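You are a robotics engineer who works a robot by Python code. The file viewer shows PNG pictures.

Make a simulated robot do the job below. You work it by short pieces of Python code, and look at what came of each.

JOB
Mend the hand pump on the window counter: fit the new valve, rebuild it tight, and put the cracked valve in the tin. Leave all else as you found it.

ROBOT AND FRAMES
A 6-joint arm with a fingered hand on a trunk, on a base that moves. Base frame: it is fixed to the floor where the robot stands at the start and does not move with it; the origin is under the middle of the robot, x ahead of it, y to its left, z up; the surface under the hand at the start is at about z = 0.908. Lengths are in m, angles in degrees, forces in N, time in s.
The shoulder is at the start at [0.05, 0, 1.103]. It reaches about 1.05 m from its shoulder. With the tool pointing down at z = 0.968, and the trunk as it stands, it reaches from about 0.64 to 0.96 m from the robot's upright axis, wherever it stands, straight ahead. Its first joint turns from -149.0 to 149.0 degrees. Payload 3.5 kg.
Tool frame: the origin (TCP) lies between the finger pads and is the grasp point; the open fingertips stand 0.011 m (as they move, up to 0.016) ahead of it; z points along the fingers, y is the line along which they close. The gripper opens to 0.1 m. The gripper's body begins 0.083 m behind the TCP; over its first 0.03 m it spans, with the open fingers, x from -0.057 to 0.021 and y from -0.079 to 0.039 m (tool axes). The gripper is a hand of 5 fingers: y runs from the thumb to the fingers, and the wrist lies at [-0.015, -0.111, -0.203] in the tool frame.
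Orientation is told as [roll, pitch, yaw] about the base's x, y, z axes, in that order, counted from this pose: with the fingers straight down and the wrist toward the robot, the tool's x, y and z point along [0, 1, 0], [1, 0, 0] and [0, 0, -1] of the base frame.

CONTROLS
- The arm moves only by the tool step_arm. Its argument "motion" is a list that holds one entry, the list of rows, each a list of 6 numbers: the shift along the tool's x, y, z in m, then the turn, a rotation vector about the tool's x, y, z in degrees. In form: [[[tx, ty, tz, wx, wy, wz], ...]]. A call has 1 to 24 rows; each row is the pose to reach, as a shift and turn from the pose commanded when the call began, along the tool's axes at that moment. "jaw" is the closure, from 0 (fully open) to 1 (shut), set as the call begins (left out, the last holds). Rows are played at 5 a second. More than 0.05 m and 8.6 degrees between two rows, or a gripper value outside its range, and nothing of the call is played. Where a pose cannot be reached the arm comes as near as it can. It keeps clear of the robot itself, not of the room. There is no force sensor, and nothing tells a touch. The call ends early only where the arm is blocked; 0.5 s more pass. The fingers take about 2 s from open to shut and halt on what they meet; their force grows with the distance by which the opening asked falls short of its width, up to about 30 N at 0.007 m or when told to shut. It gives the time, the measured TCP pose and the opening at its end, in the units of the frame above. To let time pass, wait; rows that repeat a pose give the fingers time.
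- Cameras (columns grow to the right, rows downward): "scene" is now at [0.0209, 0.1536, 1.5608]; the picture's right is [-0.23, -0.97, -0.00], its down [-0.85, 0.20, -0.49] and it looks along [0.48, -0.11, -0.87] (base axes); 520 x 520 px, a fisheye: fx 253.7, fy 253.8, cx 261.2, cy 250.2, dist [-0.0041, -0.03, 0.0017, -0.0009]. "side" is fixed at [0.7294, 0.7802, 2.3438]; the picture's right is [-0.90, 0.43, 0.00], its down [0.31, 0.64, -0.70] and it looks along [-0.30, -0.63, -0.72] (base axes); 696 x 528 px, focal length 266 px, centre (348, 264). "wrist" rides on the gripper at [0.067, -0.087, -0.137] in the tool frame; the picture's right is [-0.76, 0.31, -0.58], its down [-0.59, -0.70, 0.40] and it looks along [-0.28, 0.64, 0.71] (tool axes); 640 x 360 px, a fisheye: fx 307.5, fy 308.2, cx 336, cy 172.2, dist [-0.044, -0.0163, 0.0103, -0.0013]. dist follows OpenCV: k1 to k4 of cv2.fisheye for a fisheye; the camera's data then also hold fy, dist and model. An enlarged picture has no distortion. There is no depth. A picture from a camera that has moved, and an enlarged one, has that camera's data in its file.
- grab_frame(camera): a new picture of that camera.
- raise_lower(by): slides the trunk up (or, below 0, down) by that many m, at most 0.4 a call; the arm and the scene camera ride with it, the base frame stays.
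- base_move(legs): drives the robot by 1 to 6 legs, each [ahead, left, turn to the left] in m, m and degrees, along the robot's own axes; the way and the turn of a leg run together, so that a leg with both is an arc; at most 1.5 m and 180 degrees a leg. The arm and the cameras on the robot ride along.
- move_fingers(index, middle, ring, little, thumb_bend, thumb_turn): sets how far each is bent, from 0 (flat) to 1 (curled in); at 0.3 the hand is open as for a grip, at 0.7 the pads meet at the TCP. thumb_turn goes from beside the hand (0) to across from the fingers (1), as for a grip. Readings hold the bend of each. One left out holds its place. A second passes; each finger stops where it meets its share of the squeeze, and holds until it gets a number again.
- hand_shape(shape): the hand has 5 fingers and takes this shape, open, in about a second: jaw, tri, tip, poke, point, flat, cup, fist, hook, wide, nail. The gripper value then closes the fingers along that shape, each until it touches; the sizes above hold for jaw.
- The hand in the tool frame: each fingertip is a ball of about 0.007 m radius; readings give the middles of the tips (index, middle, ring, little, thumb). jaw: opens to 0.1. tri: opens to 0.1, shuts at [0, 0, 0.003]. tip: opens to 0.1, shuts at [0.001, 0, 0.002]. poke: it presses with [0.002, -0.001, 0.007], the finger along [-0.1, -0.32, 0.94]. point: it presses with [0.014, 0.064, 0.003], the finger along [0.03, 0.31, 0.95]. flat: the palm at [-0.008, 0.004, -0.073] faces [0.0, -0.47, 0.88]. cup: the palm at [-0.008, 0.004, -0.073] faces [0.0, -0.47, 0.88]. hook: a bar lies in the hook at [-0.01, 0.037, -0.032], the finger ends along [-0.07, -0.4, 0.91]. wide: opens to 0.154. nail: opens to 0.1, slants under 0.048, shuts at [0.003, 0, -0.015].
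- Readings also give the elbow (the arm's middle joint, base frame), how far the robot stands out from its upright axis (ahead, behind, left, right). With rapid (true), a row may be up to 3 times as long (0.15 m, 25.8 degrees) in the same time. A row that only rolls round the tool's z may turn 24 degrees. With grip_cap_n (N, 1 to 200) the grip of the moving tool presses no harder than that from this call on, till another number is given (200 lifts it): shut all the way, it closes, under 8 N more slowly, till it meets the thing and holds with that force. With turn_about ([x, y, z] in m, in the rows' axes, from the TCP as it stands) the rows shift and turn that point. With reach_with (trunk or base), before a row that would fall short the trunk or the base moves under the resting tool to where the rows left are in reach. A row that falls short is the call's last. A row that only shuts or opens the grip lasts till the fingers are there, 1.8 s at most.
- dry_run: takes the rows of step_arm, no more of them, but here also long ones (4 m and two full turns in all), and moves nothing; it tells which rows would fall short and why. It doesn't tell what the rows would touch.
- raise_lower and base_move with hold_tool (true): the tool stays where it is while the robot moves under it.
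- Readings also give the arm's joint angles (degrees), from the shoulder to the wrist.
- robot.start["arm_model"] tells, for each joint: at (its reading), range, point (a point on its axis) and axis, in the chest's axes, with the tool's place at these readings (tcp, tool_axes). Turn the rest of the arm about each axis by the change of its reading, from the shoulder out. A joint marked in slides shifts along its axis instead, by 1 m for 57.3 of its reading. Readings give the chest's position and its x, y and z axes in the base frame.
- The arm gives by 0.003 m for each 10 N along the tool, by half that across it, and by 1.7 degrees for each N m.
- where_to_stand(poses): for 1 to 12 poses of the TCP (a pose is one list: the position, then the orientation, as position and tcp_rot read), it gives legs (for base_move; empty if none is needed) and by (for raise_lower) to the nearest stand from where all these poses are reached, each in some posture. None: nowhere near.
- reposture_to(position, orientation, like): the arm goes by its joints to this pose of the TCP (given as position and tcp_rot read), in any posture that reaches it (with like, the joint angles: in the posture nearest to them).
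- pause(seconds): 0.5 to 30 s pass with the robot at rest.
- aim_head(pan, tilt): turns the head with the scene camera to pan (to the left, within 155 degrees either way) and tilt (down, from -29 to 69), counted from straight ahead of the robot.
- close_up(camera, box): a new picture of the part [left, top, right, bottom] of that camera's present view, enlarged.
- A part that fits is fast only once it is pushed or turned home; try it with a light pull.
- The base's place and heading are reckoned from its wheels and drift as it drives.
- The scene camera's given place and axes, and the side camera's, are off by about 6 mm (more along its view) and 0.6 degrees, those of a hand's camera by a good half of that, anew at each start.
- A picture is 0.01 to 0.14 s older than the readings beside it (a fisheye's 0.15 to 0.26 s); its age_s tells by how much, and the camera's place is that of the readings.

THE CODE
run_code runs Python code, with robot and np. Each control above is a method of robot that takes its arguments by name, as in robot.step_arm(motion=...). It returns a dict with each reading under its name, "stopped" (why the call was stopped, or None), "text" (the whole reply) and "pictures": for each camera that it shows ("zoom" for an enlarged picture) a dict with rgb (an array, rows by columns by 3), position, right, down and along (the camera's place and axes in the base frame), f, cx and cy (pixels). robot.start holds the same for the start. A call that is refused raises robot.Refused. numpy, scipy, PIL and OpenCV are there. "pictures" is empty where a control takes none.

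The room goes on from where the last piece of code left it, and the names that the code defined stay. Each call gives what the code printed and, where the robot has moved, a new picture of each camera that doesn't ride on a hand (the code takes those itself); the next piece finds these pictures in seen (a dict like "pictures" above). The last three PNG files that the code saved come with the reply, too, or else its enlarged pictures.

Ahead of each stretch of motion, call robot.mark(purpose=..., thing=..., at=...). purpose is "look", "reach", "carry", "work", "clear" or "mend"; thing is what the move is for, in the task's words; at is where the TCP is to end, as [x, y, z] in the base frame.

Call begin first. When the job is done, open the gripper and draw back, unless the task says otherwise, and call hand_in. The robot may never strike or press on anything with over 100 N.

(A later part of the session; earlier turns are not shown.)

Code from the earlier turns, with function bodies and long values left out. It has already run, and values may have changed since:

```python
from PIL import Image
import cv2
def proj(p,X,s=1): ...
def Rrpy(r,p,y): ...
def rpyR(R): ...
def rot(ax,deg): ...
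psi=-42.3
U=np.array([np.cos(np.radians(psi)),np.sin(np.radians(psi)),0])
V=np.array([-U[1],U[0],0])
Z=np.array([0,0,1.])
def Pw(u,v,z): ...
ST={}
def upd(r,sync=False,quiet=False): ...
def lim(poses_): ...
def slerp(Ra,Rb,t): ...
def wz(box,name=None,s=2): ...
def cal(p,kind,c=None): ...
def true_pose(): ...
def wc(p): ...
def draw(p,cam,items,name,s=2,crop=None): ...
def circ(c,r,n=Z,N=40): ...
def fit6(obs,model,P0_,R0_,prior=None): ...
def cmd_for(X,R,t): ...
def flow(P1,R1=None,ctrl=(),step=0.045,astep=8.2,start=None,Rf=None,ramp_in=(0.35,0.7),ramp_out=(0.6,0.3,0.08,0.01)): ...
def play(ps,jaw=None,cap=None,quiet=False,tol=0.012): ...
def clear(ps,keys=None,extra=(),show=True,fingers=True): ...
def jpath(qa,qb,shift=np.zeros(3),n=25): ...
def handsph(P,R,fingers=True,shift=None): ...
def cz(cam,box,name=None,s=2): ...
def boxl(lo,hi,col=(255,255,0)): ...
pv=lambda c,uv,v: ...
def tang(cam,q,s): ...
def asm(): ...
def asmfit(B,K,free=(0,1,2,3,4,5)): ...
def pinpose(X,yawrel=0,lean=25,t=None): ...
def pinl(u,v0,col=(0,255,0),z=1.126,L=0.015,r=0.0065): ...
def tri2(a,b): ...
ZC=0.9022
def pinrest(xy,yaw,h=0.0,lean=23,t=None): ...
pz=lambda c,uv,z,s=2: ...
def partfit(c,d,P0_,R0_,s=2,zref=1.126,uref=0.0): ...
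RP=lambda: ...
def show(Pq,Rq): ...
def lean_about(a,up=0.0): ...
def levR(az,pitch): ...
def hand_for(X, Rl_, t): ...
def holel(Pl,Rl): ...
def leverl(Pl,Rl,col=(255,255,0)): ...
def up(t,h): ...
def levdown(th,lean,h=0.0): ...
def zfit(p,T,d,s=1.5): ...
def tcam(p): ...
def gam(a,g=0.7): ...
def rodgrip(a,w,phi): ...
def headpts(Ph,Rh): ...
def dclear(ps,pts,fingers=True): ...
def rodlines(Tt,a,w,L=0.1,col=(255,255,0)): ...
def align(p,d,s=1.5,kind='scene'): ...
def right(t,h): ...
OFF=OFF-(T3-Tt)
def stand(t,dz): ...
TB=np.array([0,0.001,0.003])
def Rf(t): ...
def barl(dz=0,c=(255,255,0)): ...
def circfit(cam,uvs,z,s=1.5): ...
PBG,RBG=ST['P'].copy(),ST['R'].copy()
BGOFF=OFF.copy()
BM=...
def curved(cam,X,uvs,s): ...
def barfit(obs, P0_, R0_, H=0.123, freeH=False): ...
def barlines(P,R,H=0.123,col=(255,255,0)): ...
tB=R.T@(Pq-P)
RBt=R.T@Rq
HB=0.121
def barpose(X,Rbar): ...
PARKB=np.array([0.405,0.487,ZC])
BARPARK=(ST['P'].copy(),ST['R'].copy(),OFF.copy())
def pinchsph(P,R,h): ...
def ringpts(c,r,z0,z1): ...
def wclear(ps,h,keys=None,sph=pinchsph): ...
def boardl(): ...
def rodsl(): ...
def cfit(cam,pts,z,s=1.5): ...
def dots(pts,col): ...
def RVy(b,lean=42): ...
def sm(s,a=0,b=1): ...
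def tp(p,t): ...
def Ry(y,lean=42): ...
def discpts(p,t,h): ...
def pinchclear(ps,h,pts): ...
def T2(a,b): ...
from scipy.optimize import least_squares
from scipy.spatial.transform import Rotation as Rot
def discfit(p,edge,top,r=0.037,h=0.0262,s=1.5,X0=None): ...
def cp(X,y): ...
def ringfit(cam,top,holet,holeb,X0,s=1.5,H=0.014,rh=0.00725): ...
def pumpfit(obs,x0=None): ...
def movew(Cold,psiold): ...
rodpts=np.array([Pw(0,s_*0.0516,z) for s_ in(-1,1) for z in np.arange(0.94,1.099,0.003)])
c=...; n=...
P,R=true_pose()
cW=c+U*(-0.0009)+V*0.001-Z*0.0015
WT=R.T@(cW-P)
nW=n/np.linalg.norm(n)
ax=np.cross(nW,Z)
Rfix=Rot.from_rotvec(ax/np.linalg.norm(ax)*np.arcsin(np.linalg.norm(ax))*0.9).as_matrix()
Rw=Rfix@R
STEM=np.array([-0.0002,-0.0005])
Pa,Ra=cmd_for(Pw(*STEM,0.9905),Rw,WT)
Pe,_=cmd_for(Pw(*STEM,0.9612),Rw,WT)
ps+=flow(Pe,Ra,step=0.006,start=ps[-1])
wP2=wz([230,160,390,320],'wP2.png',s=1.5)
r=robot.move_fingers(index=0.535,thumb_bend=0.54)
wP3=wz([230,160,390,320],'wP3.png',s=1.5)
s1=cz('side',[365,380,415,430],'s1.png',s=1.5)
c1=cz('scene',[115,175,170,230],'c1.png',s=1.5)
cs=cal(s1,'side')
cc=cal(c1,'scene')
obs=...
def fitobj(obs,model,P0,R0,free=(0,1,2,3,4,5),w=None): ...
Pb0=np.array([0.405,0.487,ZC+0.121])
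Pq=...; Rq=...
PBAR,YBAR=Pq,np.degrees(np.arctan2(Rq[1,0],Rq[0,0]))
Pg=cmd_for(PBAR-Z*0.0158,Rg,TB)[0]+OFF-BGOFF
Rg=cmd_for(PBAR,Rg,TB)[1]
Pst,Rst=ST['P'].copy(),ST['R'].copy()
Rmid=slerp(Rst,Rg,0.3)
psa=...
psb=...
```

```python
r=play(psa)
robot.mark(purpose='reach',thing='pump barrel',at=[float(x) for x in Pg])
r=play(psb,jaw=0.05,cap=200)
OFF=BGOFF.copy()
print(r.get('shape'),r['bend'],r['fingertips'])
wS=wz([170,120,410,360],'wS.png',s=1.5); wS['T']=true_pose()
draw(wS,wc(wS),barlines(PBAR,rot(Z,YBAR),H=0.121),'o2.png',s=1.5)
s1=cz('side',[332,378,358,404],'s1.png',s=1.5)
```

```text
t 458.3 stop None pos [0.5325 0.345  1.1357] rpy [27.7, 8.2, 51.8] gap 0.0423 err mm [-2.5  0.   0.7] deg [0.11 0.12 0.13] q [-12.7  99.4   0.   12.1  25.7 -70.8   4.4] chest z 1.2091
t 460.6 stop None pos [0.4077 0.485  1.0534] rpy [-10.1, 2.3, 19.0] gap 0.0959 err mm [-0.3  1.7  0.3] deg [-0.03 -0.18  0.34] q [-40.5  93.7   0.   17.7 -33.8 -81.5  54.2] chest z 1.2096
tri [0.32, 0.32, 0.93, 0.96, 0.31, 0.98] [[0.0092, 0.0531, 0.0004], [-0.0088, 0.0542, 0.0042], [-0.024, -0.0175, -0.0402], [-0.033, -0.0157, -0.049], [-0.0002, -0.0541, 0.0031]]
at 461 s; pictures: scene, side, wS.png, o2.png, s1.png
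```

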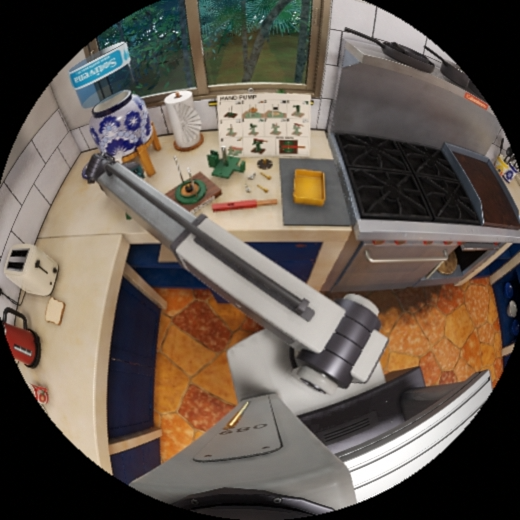

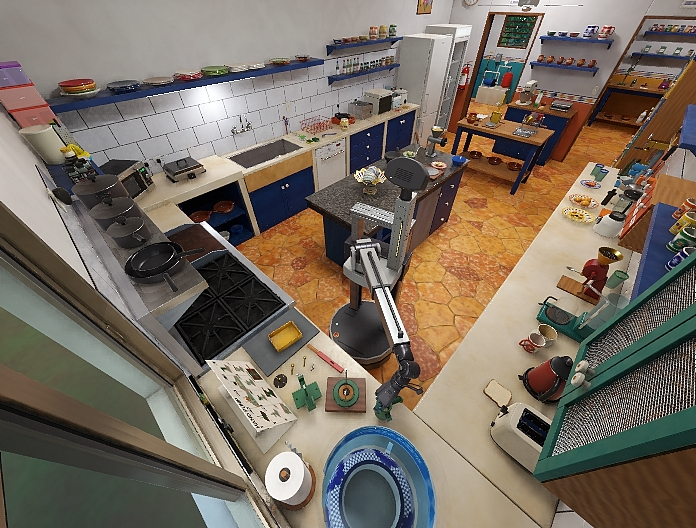

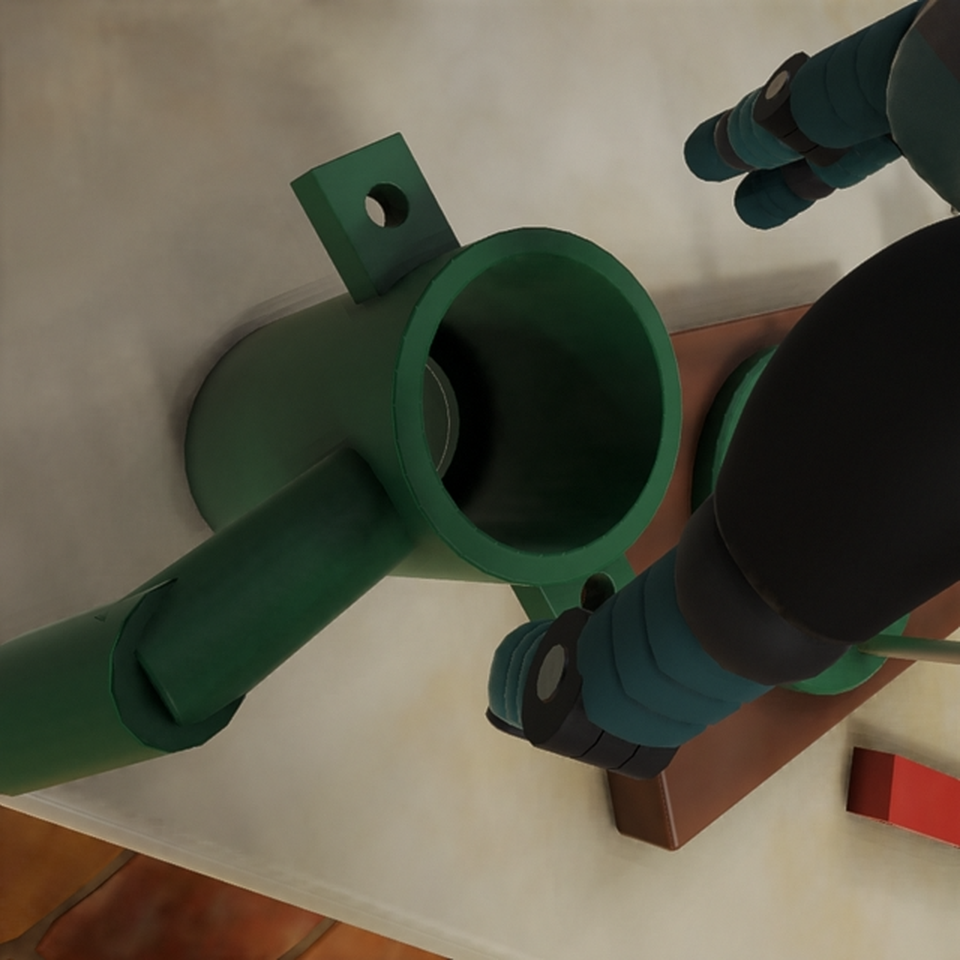

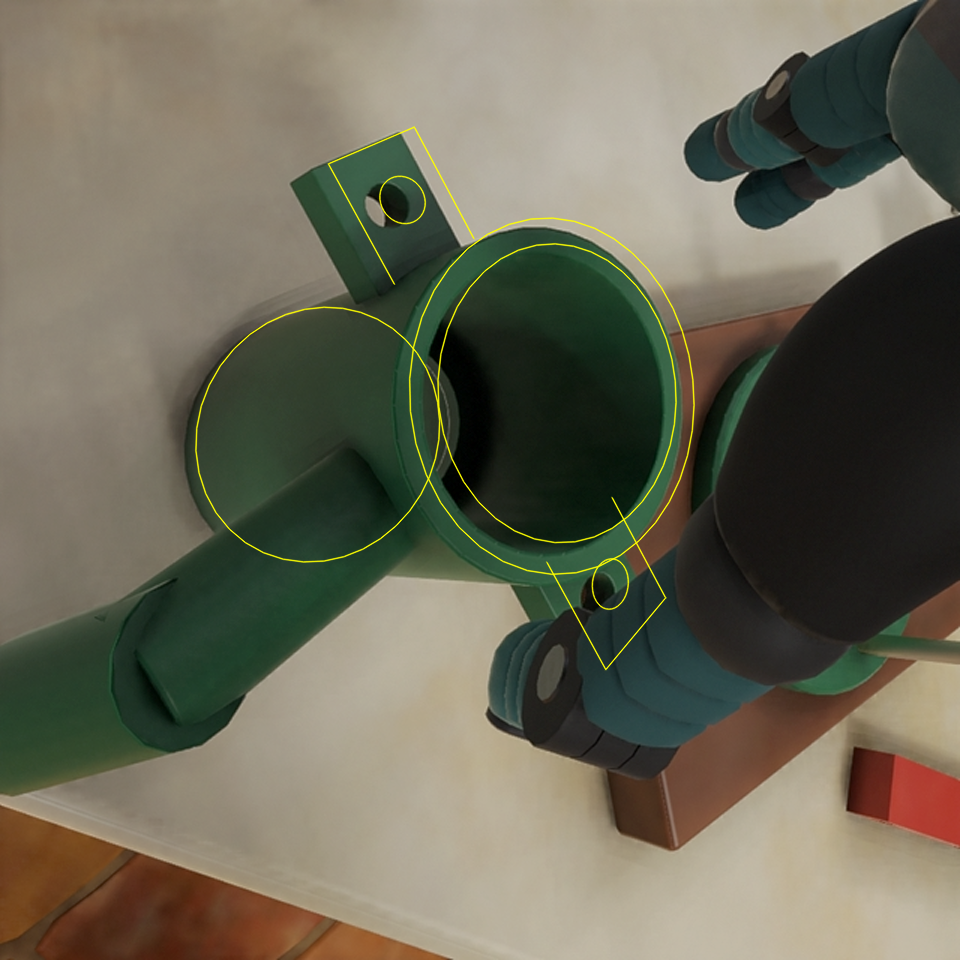

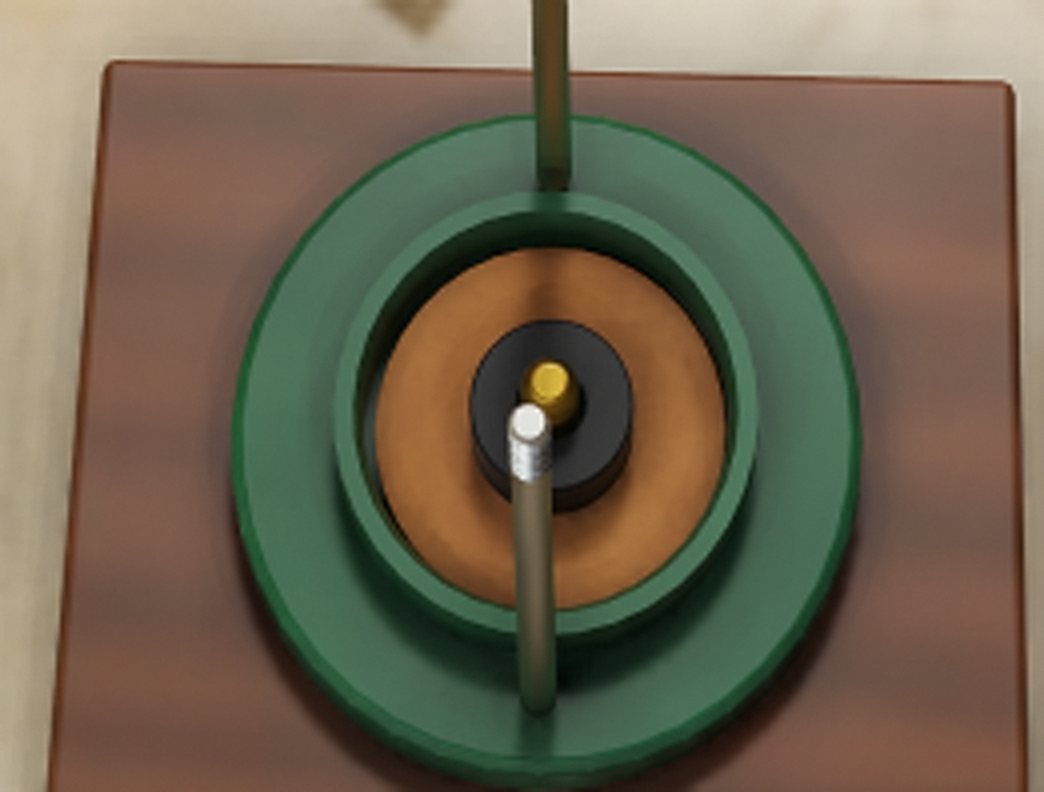

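```python
def barfit2(p,pts,rim,bore,bot,P0,R0,free=(0,1,2,5),s=1.5,cam=None,extra=()):
    free=list(free)
    views=[(wc(p) if cam is None else cam,pts,rim,bore,bot,1.0)]+list(extra)
    def pose(x):
        y=np.zeros(6); y[free]=x
        return P0+y[:3],Rot.from_rotvec(y[3:]).as_matrix()@R0
    def f(x):
        P_,R_=pose(x); n=R_[:,2]; res=[]
        for cam_,pts_,rim_,bore_,bot_,w in views:
            for k,uv in pts_.items(): res+=list((proj(cam_,P_+R_@BM[k],s)[0]-np.array(uv))*w)
            for L,c_,r in ((rim_,P_,0.0373),(bore_,P_,0.0313),(bot_,P_-n*0.121,0.0373)):
                if len(L):
                    cp_=proj(cam_,circ(c_,r,n=n,N=720),s)
                    cen=cp_.mean(0)
                    for uv in L:
                        d=np.linalg.norm(cp_-uv,axis=1); j=d.argmin(); a=cp_[(j+1)%720]-cp_[j-1]; a=a/np.linalg.norm(a)
                        res.append(w*np.cross(a,np.array(uv)-cp_[j]))
        return res
    so=least_squares(f,np.zeros(len(free)),x_scale=0.001,loss='soft_l1',f_scale=2,diff_step=None)
    print('rms',np.sqrt(np.mean(so.fun**2)).round(2),'max',np.abs(so.fun).max().round(1))
    return pose(so.x)
import warnings; warnings.filterwarnings('ignore')
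Pq,Rq=barfit2(wS,{'lf_pt':(314,169),'lf_ht':(400,132),'lf_pb':(290,184),'lf_hole':(387,205),'ln_hole':(598,595)},[(393,410),(410,315),(460,246),(530,227),(610,255),(665,325),(682,410),(660,505),(600,570),(530,585),(450,545)],[(421,400),(440,320),(490,263),(545,252),(620,290),(662,380),(650,470),(600,535),(535,553),(460,515)],[(185,450),(200,390),(240,340),(212,527)],PBAR,rot(Z,YBAR))
print(Pq,np.degrees(np.arctan2(Rq[1,0],Rq[0,0])))
YB=np.degrees(np.arctan2(Rq[1,0],Rq[0,0]))
Rg=Rrpy(0,0,YB+25)@rot([0,1,0],-10)@rot([1,0,0],2.5)
Pg,Rgc=cmd_for(Pq-Z*0.0158,Rg,TB); print(Pg,BARPARK[0])
PBQ,RBQ=Pq,Rq
```

```text
rms 1.62 max 3.2
[0.4036 0.4845 1.0214] -6.056499513362657
[0.405  0.4835 1.0063] [0.4062 0.4855 1.0089]
at 461 s; pictures: none, as the robot has not moved
```

```python
r=play(flow(Pg,Rgc,step=0.016))
wT=wz([170,120,410,360],'wT.png',s=1.5); wT['T']=true_pose()
r=play([(ST['P'],ST['R'])],jaw=1.0,cap=200)
print(r['bend'],r['fingertips'])
wU=wz([170,120,410,360],'wU.png',s=1.5); wU['T']=true_pose()
draw(wU,wc(wU),barlines(PBQ,RBQ,H=0.121),'o2.png',s=1.5)
```

```text
t 462.3 stop None pos [0.4036 0.4834 1.0071] rpy [-10.1, 2.3, 19.0] gap 0.0959 err mm [-1.4 -0.1  0.8] deg [-0.03 -0.18  0.49] q [-40.7  90.4   0.   17.5 -34.1 -78.9  56.2] chest z 1.2096
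t 464.0 stop None pos [0.4033 0.4834 1.0071] rpy [-10.1, 2.3, 19.0] gap 0.0767 err mm [-1.7 -0.1  0.8] deg [-0.03 -0.18  0.49] q [-40.7  90.4   0.   17.5 -34.1 -78.9  56.2] chest z 1.2096
[0.35, 0.41, 0.93, 0.96, 0.4, 0.99] [[0.0089, 0.0502, 0.0017], [-0.0086, 0.0441, 0.0047], [-0.024, -0.0175, -0.0402], [-0.033, -0.0157, -0.049], [-0.0005, -0.0424, 0.003]]
at 464 s; pictures: scene, side, wT.png, wU.png, o2.png
```

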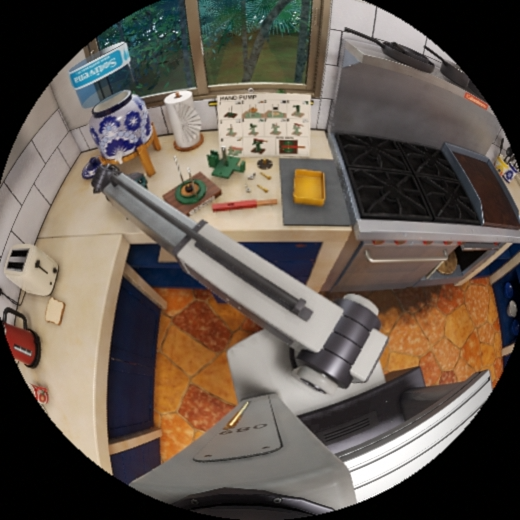

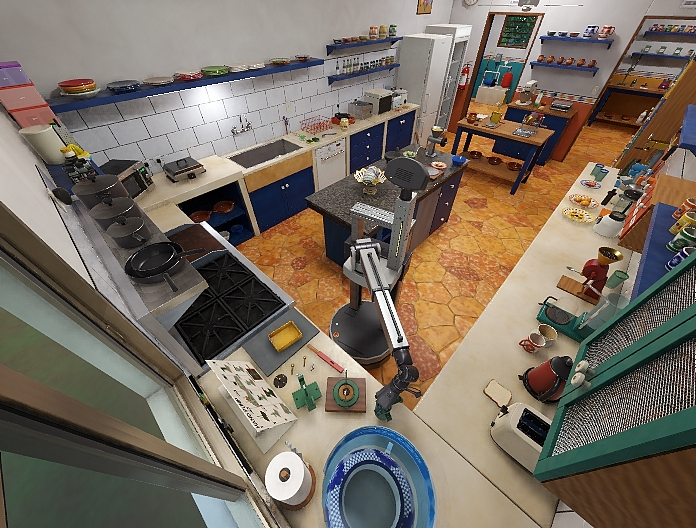

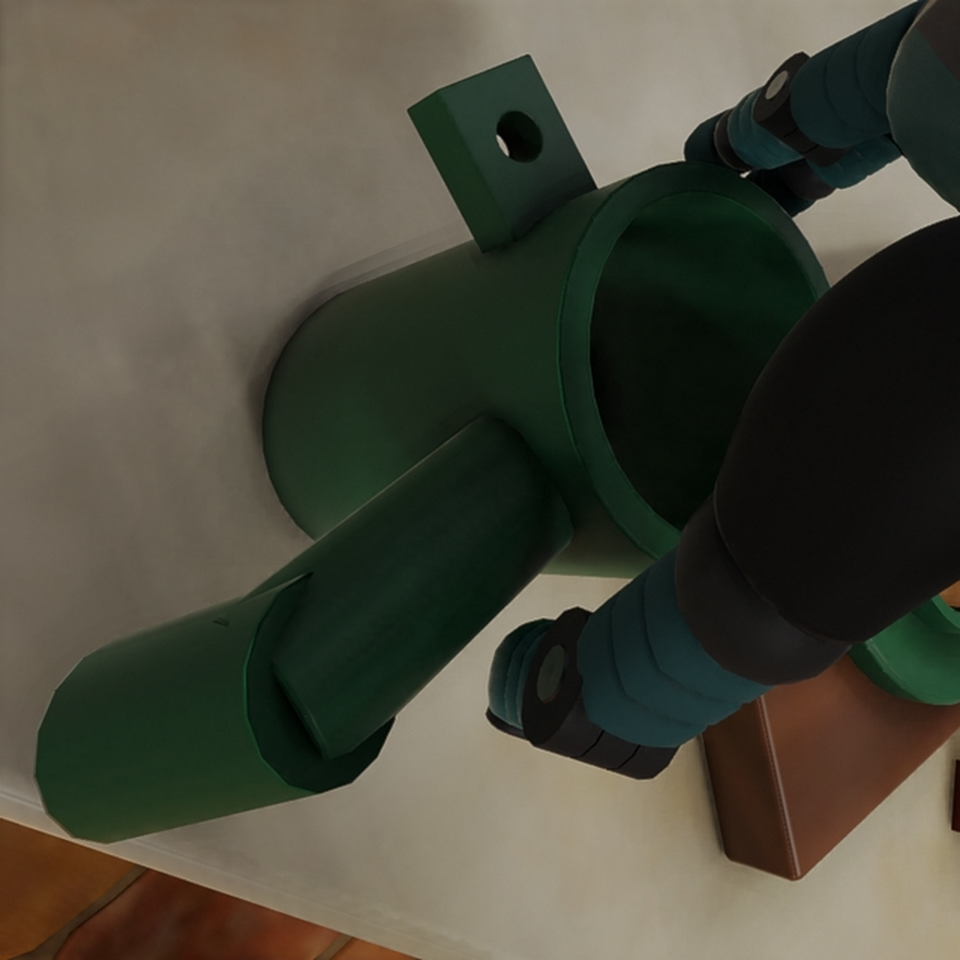

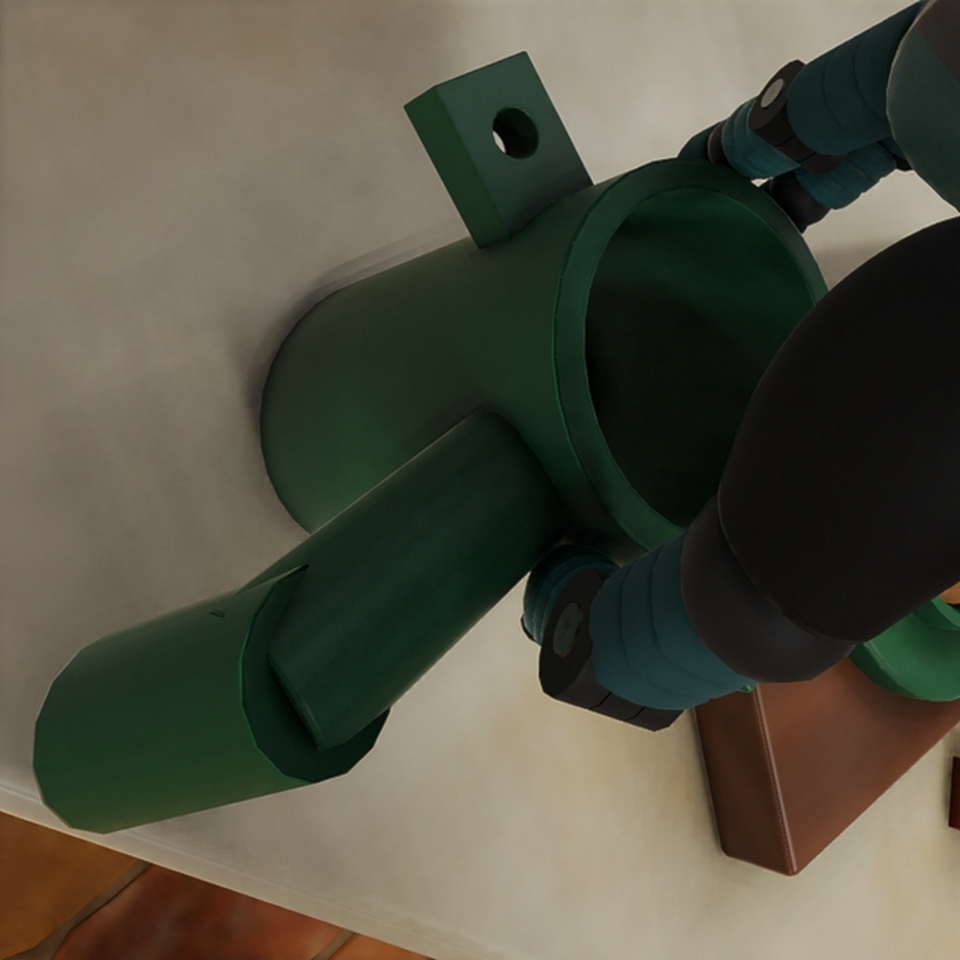

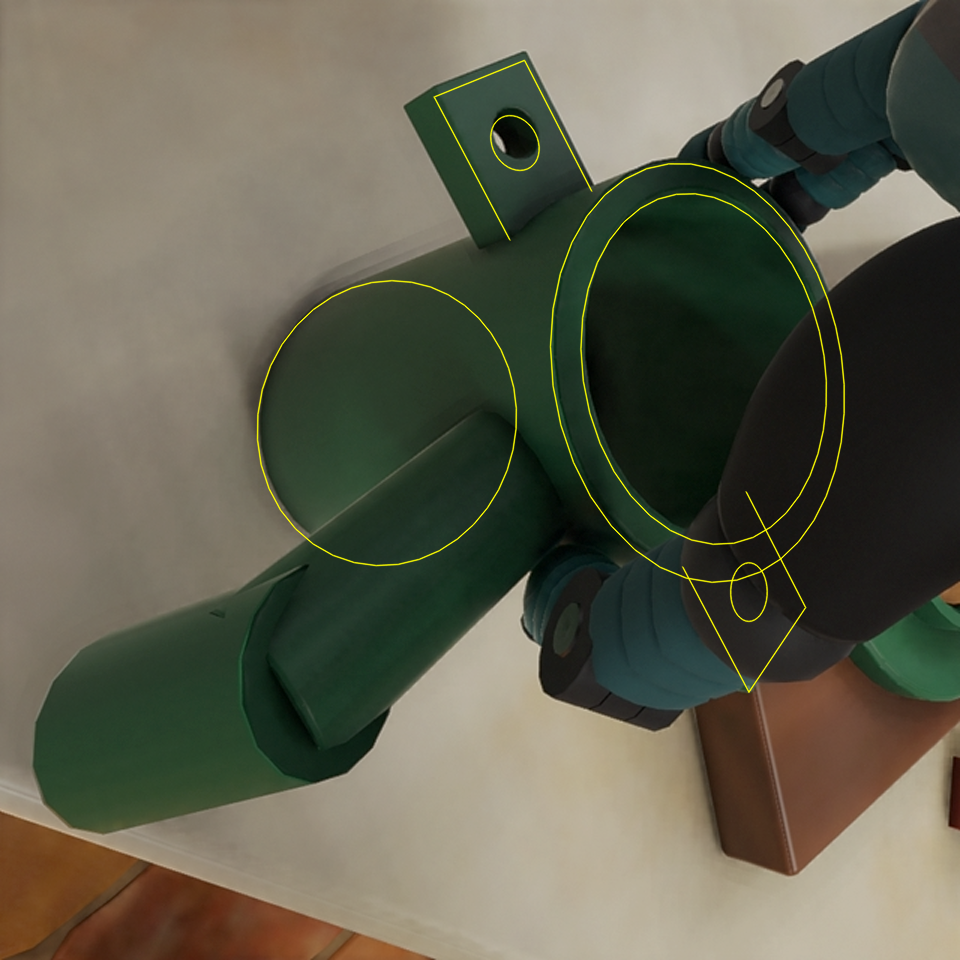

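```python
r=robot.pause(seconds=0.8); upd(r)
print(r['bend'],r['fingertips'])
wU=wz([170,120,410,360],'wU.png',s=1.5); wU['T']=true_pose()
s1=cz('side',[365,380,415,430],'s1.png',s=1.5)
```

```text
t 464.8 stop None pos [0.4037 0.4833 1.0071] rpy [-10.0, 2.8, 18.9] gap 0.0627 err mm [-1.3 -0.2  0.8] deg [-0.1   0.32  0.39] q [-40.7  90.4   0.   17.5 -33.9 -79.1  56.1] chest z 1.2096
[0.42, 0.43, 0.98, 1.0, 0.46, 1.0] [[0.0095, 0.0426, 0.0028], [-0.009, 0.0415, 0.0047], [-0.0226, -0.0188, -0.0472], [-0.032, -0.0175, -0.0569], [-0.0008, -0.0396, 0.0032]]
at 465 s; pictures: scene, side, wU.png, s1.png
```

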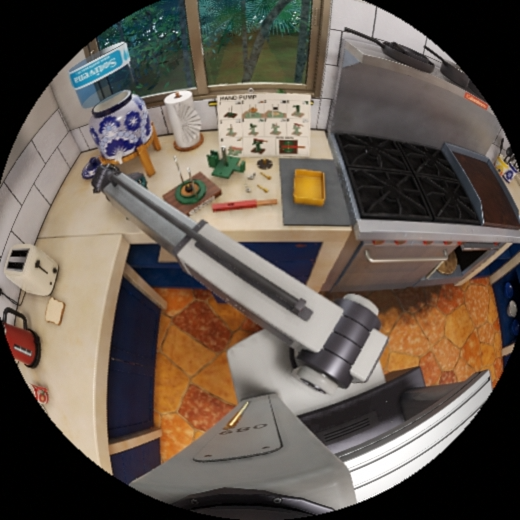

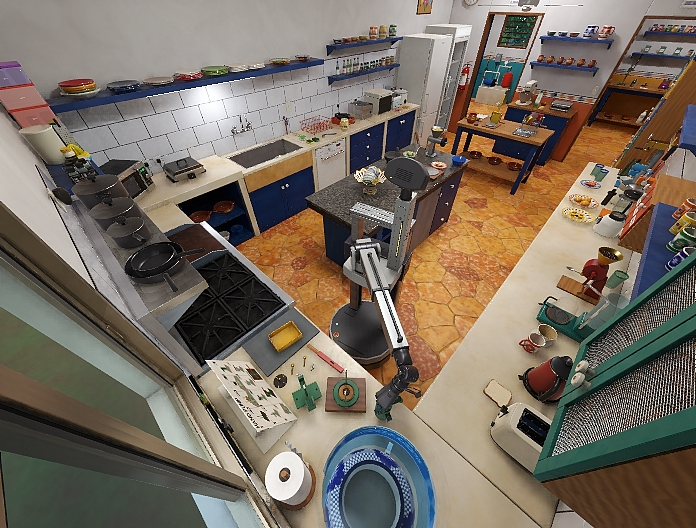

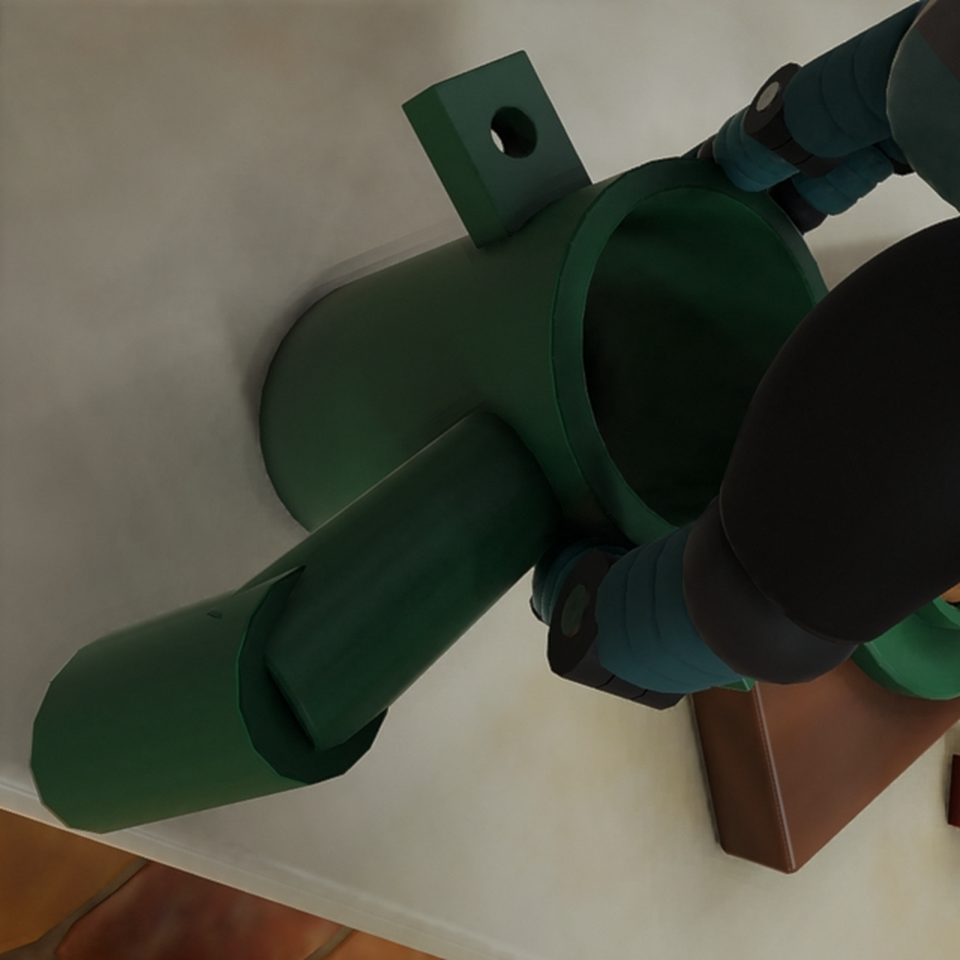

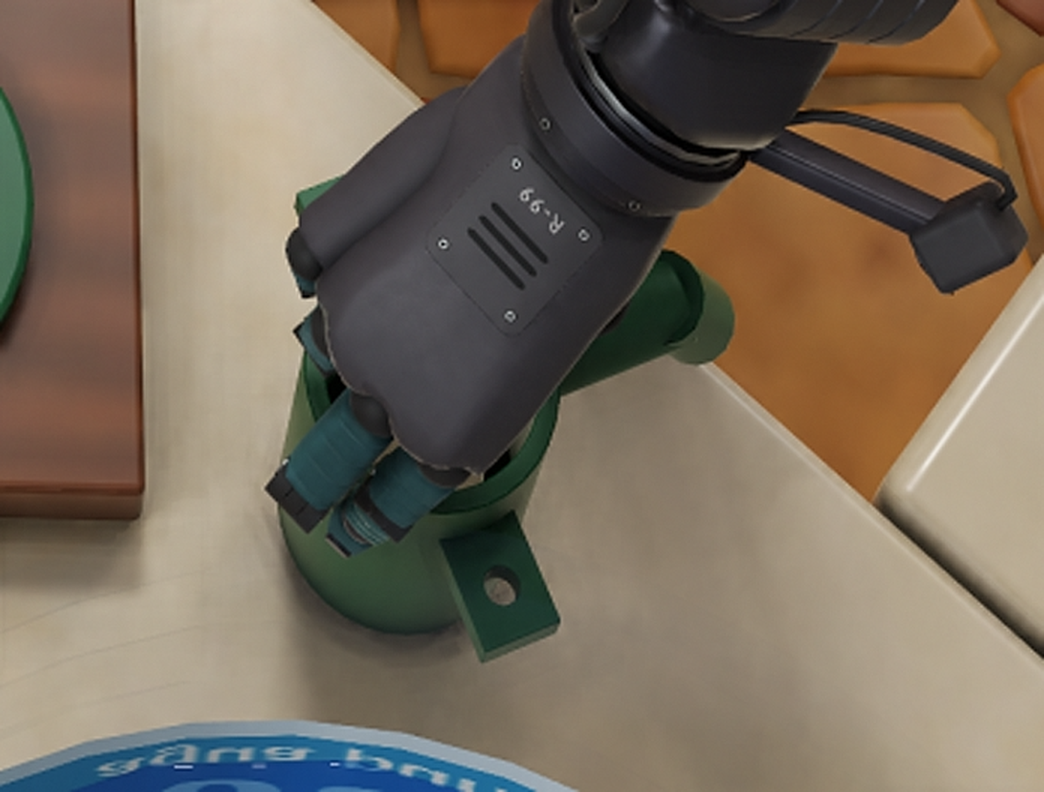

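```python
P,R=true_pose()
tB2=R.T@(PBQ-P); RBt2=R.T@RBQ
print(tB2,tB)
# expect the same hang as last time
def bpose(X,Rb,t=None,Rt=None):
    t=tB2 if t is None else t; Rt=RBt2 if Rt is None else Rt
    return cmd_for(X,Rb@Rt.T,t)
Pst,Rst=ST['P'].copy(),ST['R'].copy()
P1,R1=bpose(Pw(-0.085,0,1.1465),rot(Z,psi))
PBF,_=bpose(Pw(0,0,1.0685),rot(Z,psi))
ps=flow(P1,R1,ctrl=[Pst+Z*0.07,Pst+Z*0.125,P1-U*0.045],step=0.022,ramp_in=(0.15,0.3,0.5,0.75),Rf=lambda s:slerp(Rst,R1,sm(s,0.15,0.9)))
for p in ps: print(np.round(tp(p,tB2),3),np.round(rpyR(p[1]),1))
print(lim(ps))
robot.mark(purpose='carry',thing='pump barrel',at=[float(x) for x in PBF])
r=play(ps)
print(r['bend'],r['fingertips'])
wV=wz([170,120,410,360],'wV.png',s=1.5); wV['T']=true_pose()
P,R=wV['T']
draw(wV,wc(wV),barlines(P+R@tB2,R@RBt2,H=0.121)+rodsl()+boardl(),'o2.png',s=1.5)
s1=cz('side',[335,360,395,420],'s1.png',s=1.5)
c1=cz('scene',[115,145,205,235],'c1.png',s=1.5)
```

```text
[-0.0028  0.0003 -0.0125] [-0.002   0.0003 -0.0109]
[-0.18   0.07   1.025] [-10.    2.5  18.5]
[-0.18   0.07   1.031] [-10.    2.5  18.5]
[-0.18   0.07   1.042] [-10.    2.5  18.5]
[-0.18   0.07   1.058] [-10.    2.5  18.5]
[-0.178  0.068  1.079] [-10.    2.5  17.9]
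[-0.174  0.063  1.1  ] [-10.    2.5  15.4]
[-0.167  0.054  1.118] [-10.1   2.4  11.4]
[-0.155  0.042  1.131] [-10.1   2.4   6.6]
[-0.141  0.028  1.14 ] [-10.2   2.4   2.3]
[-0.124  0.015  1.144] [-10.2   2.4  -0.8]
[-0.106  0.005  1.146] [-10.2   2.4  -2.3]
[-0.093  0.001  1.146] [-10.2   2.4  -2.3]
[-0.087  0.     1.146] [-10.2   2.4  -2.3]
[-0.085  0.     1.146] [-10.2   2.4  -2.3]
[-0.085  0.     1.146] [-10.2   2.4  -2.3]
([], array([-40.7,  90.5,   0. ,  15.4, -36.1, -96.6,  54.8]), array([-35.2,  99.9,   0. ,  17.5, -33.8, -79.2,  64.9]))
t 468.9 stop None pos [0.4591 0.3785 1.1307] rpy [-10.4, 2.7, -2.1] gap 0.0613 err mm [ 0.6  0.7 -0.7] deg [-0.16  0.32  0.22] q [-35.2  99.9   0.   15.4 -35.8 -95.8  63.2] chest z 1.2091
[0.42, 0.43, 1.0, 1.0, 0.47, 1.0] [[0.0089, 0.043, 0.003], [-0.0085, 0.0404, 0.0032], [-0.0225, -0.0194, -0.055], [-0.0319, -0.0171, -0.0632], [-0.0015, -0.0389, 0.0033]]
at 469 s; pictures: scene, side, o2.png, s1.png, c1.png
```

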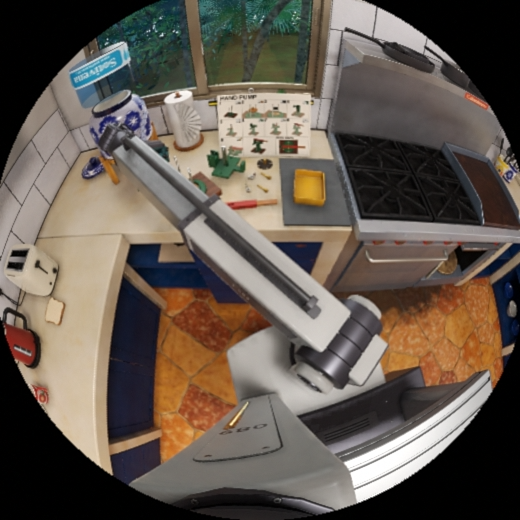

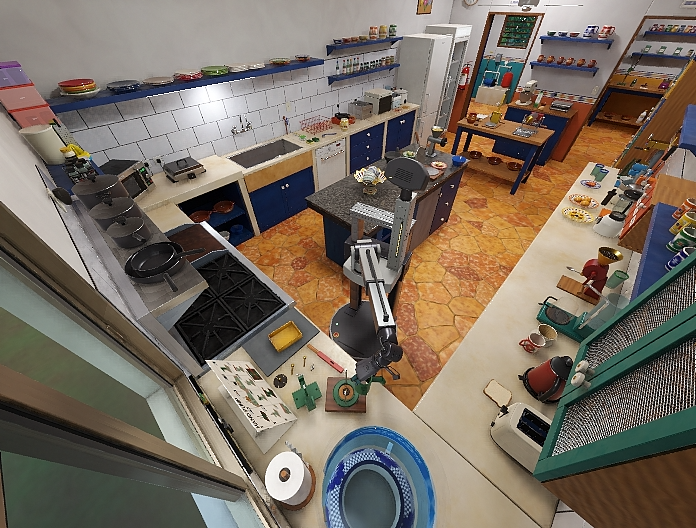

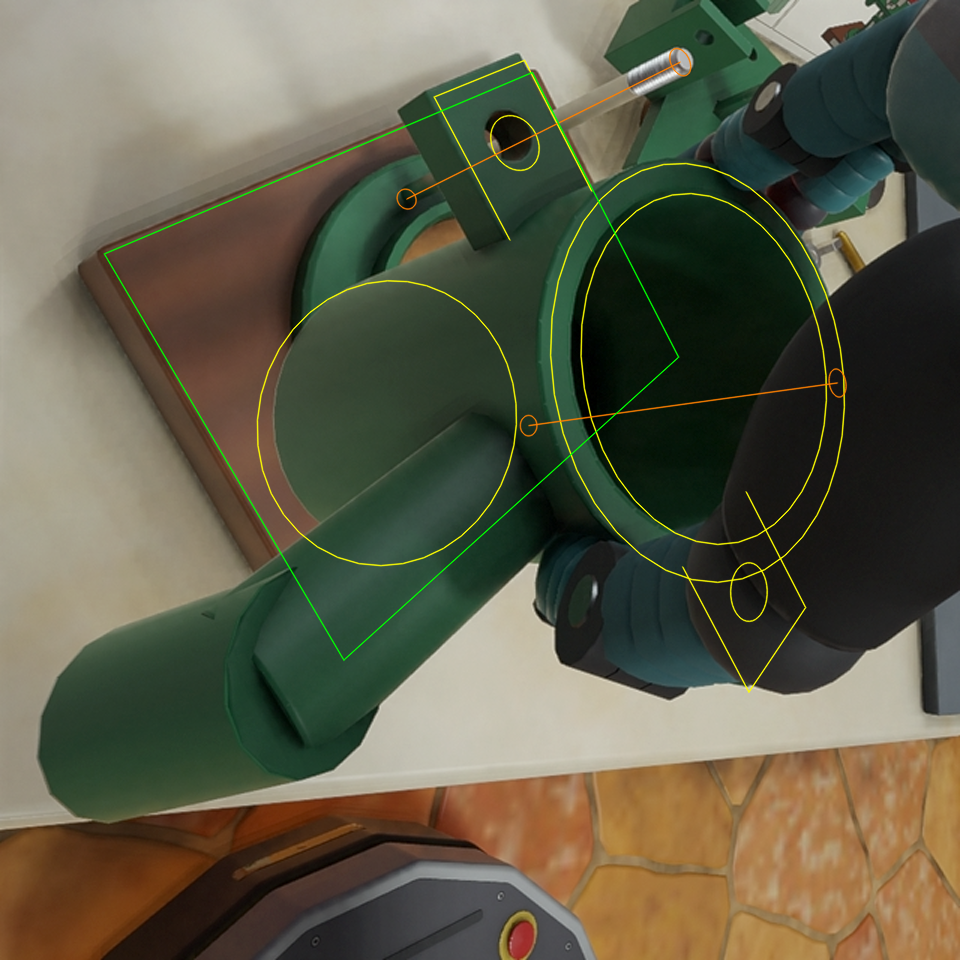

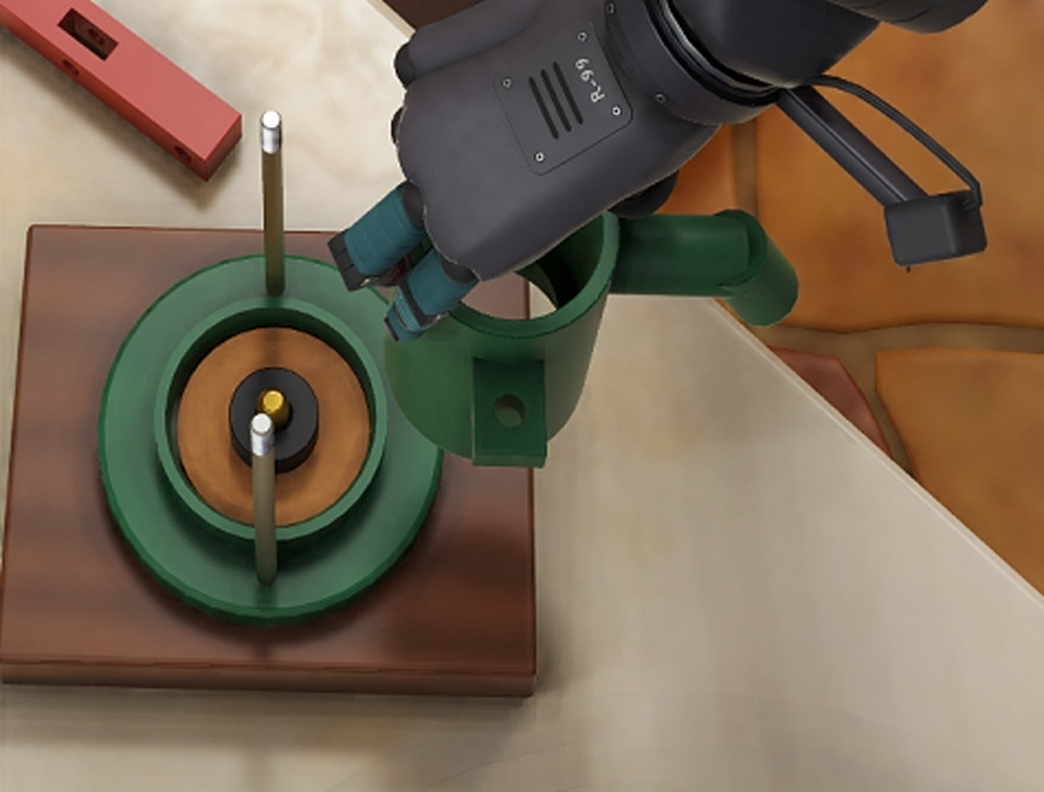

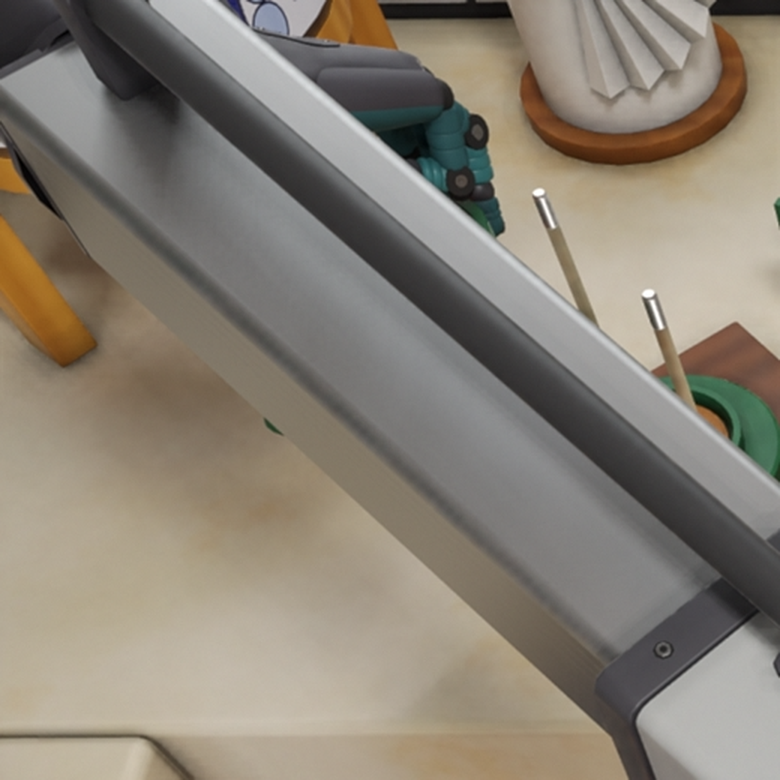

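```python
def gam(p,name,s=1.5,g=0.55):
    im=(255*(np.asarray(p['rgb'])/255.)**g).astype(np.uint8)
    Image.fromarray(cv2.resize(im,None,fx=s,fy=s,interpolation=cv2.INTER_CUBIC)).save(name)
gam(wU,'a.png'); gam(wV,'b.png')
s2=cz('side',[355,370,385,400],'s2.png',s=1.5)
```

```text
at 469 s; pictures: a.png, b.png, s2.png
```

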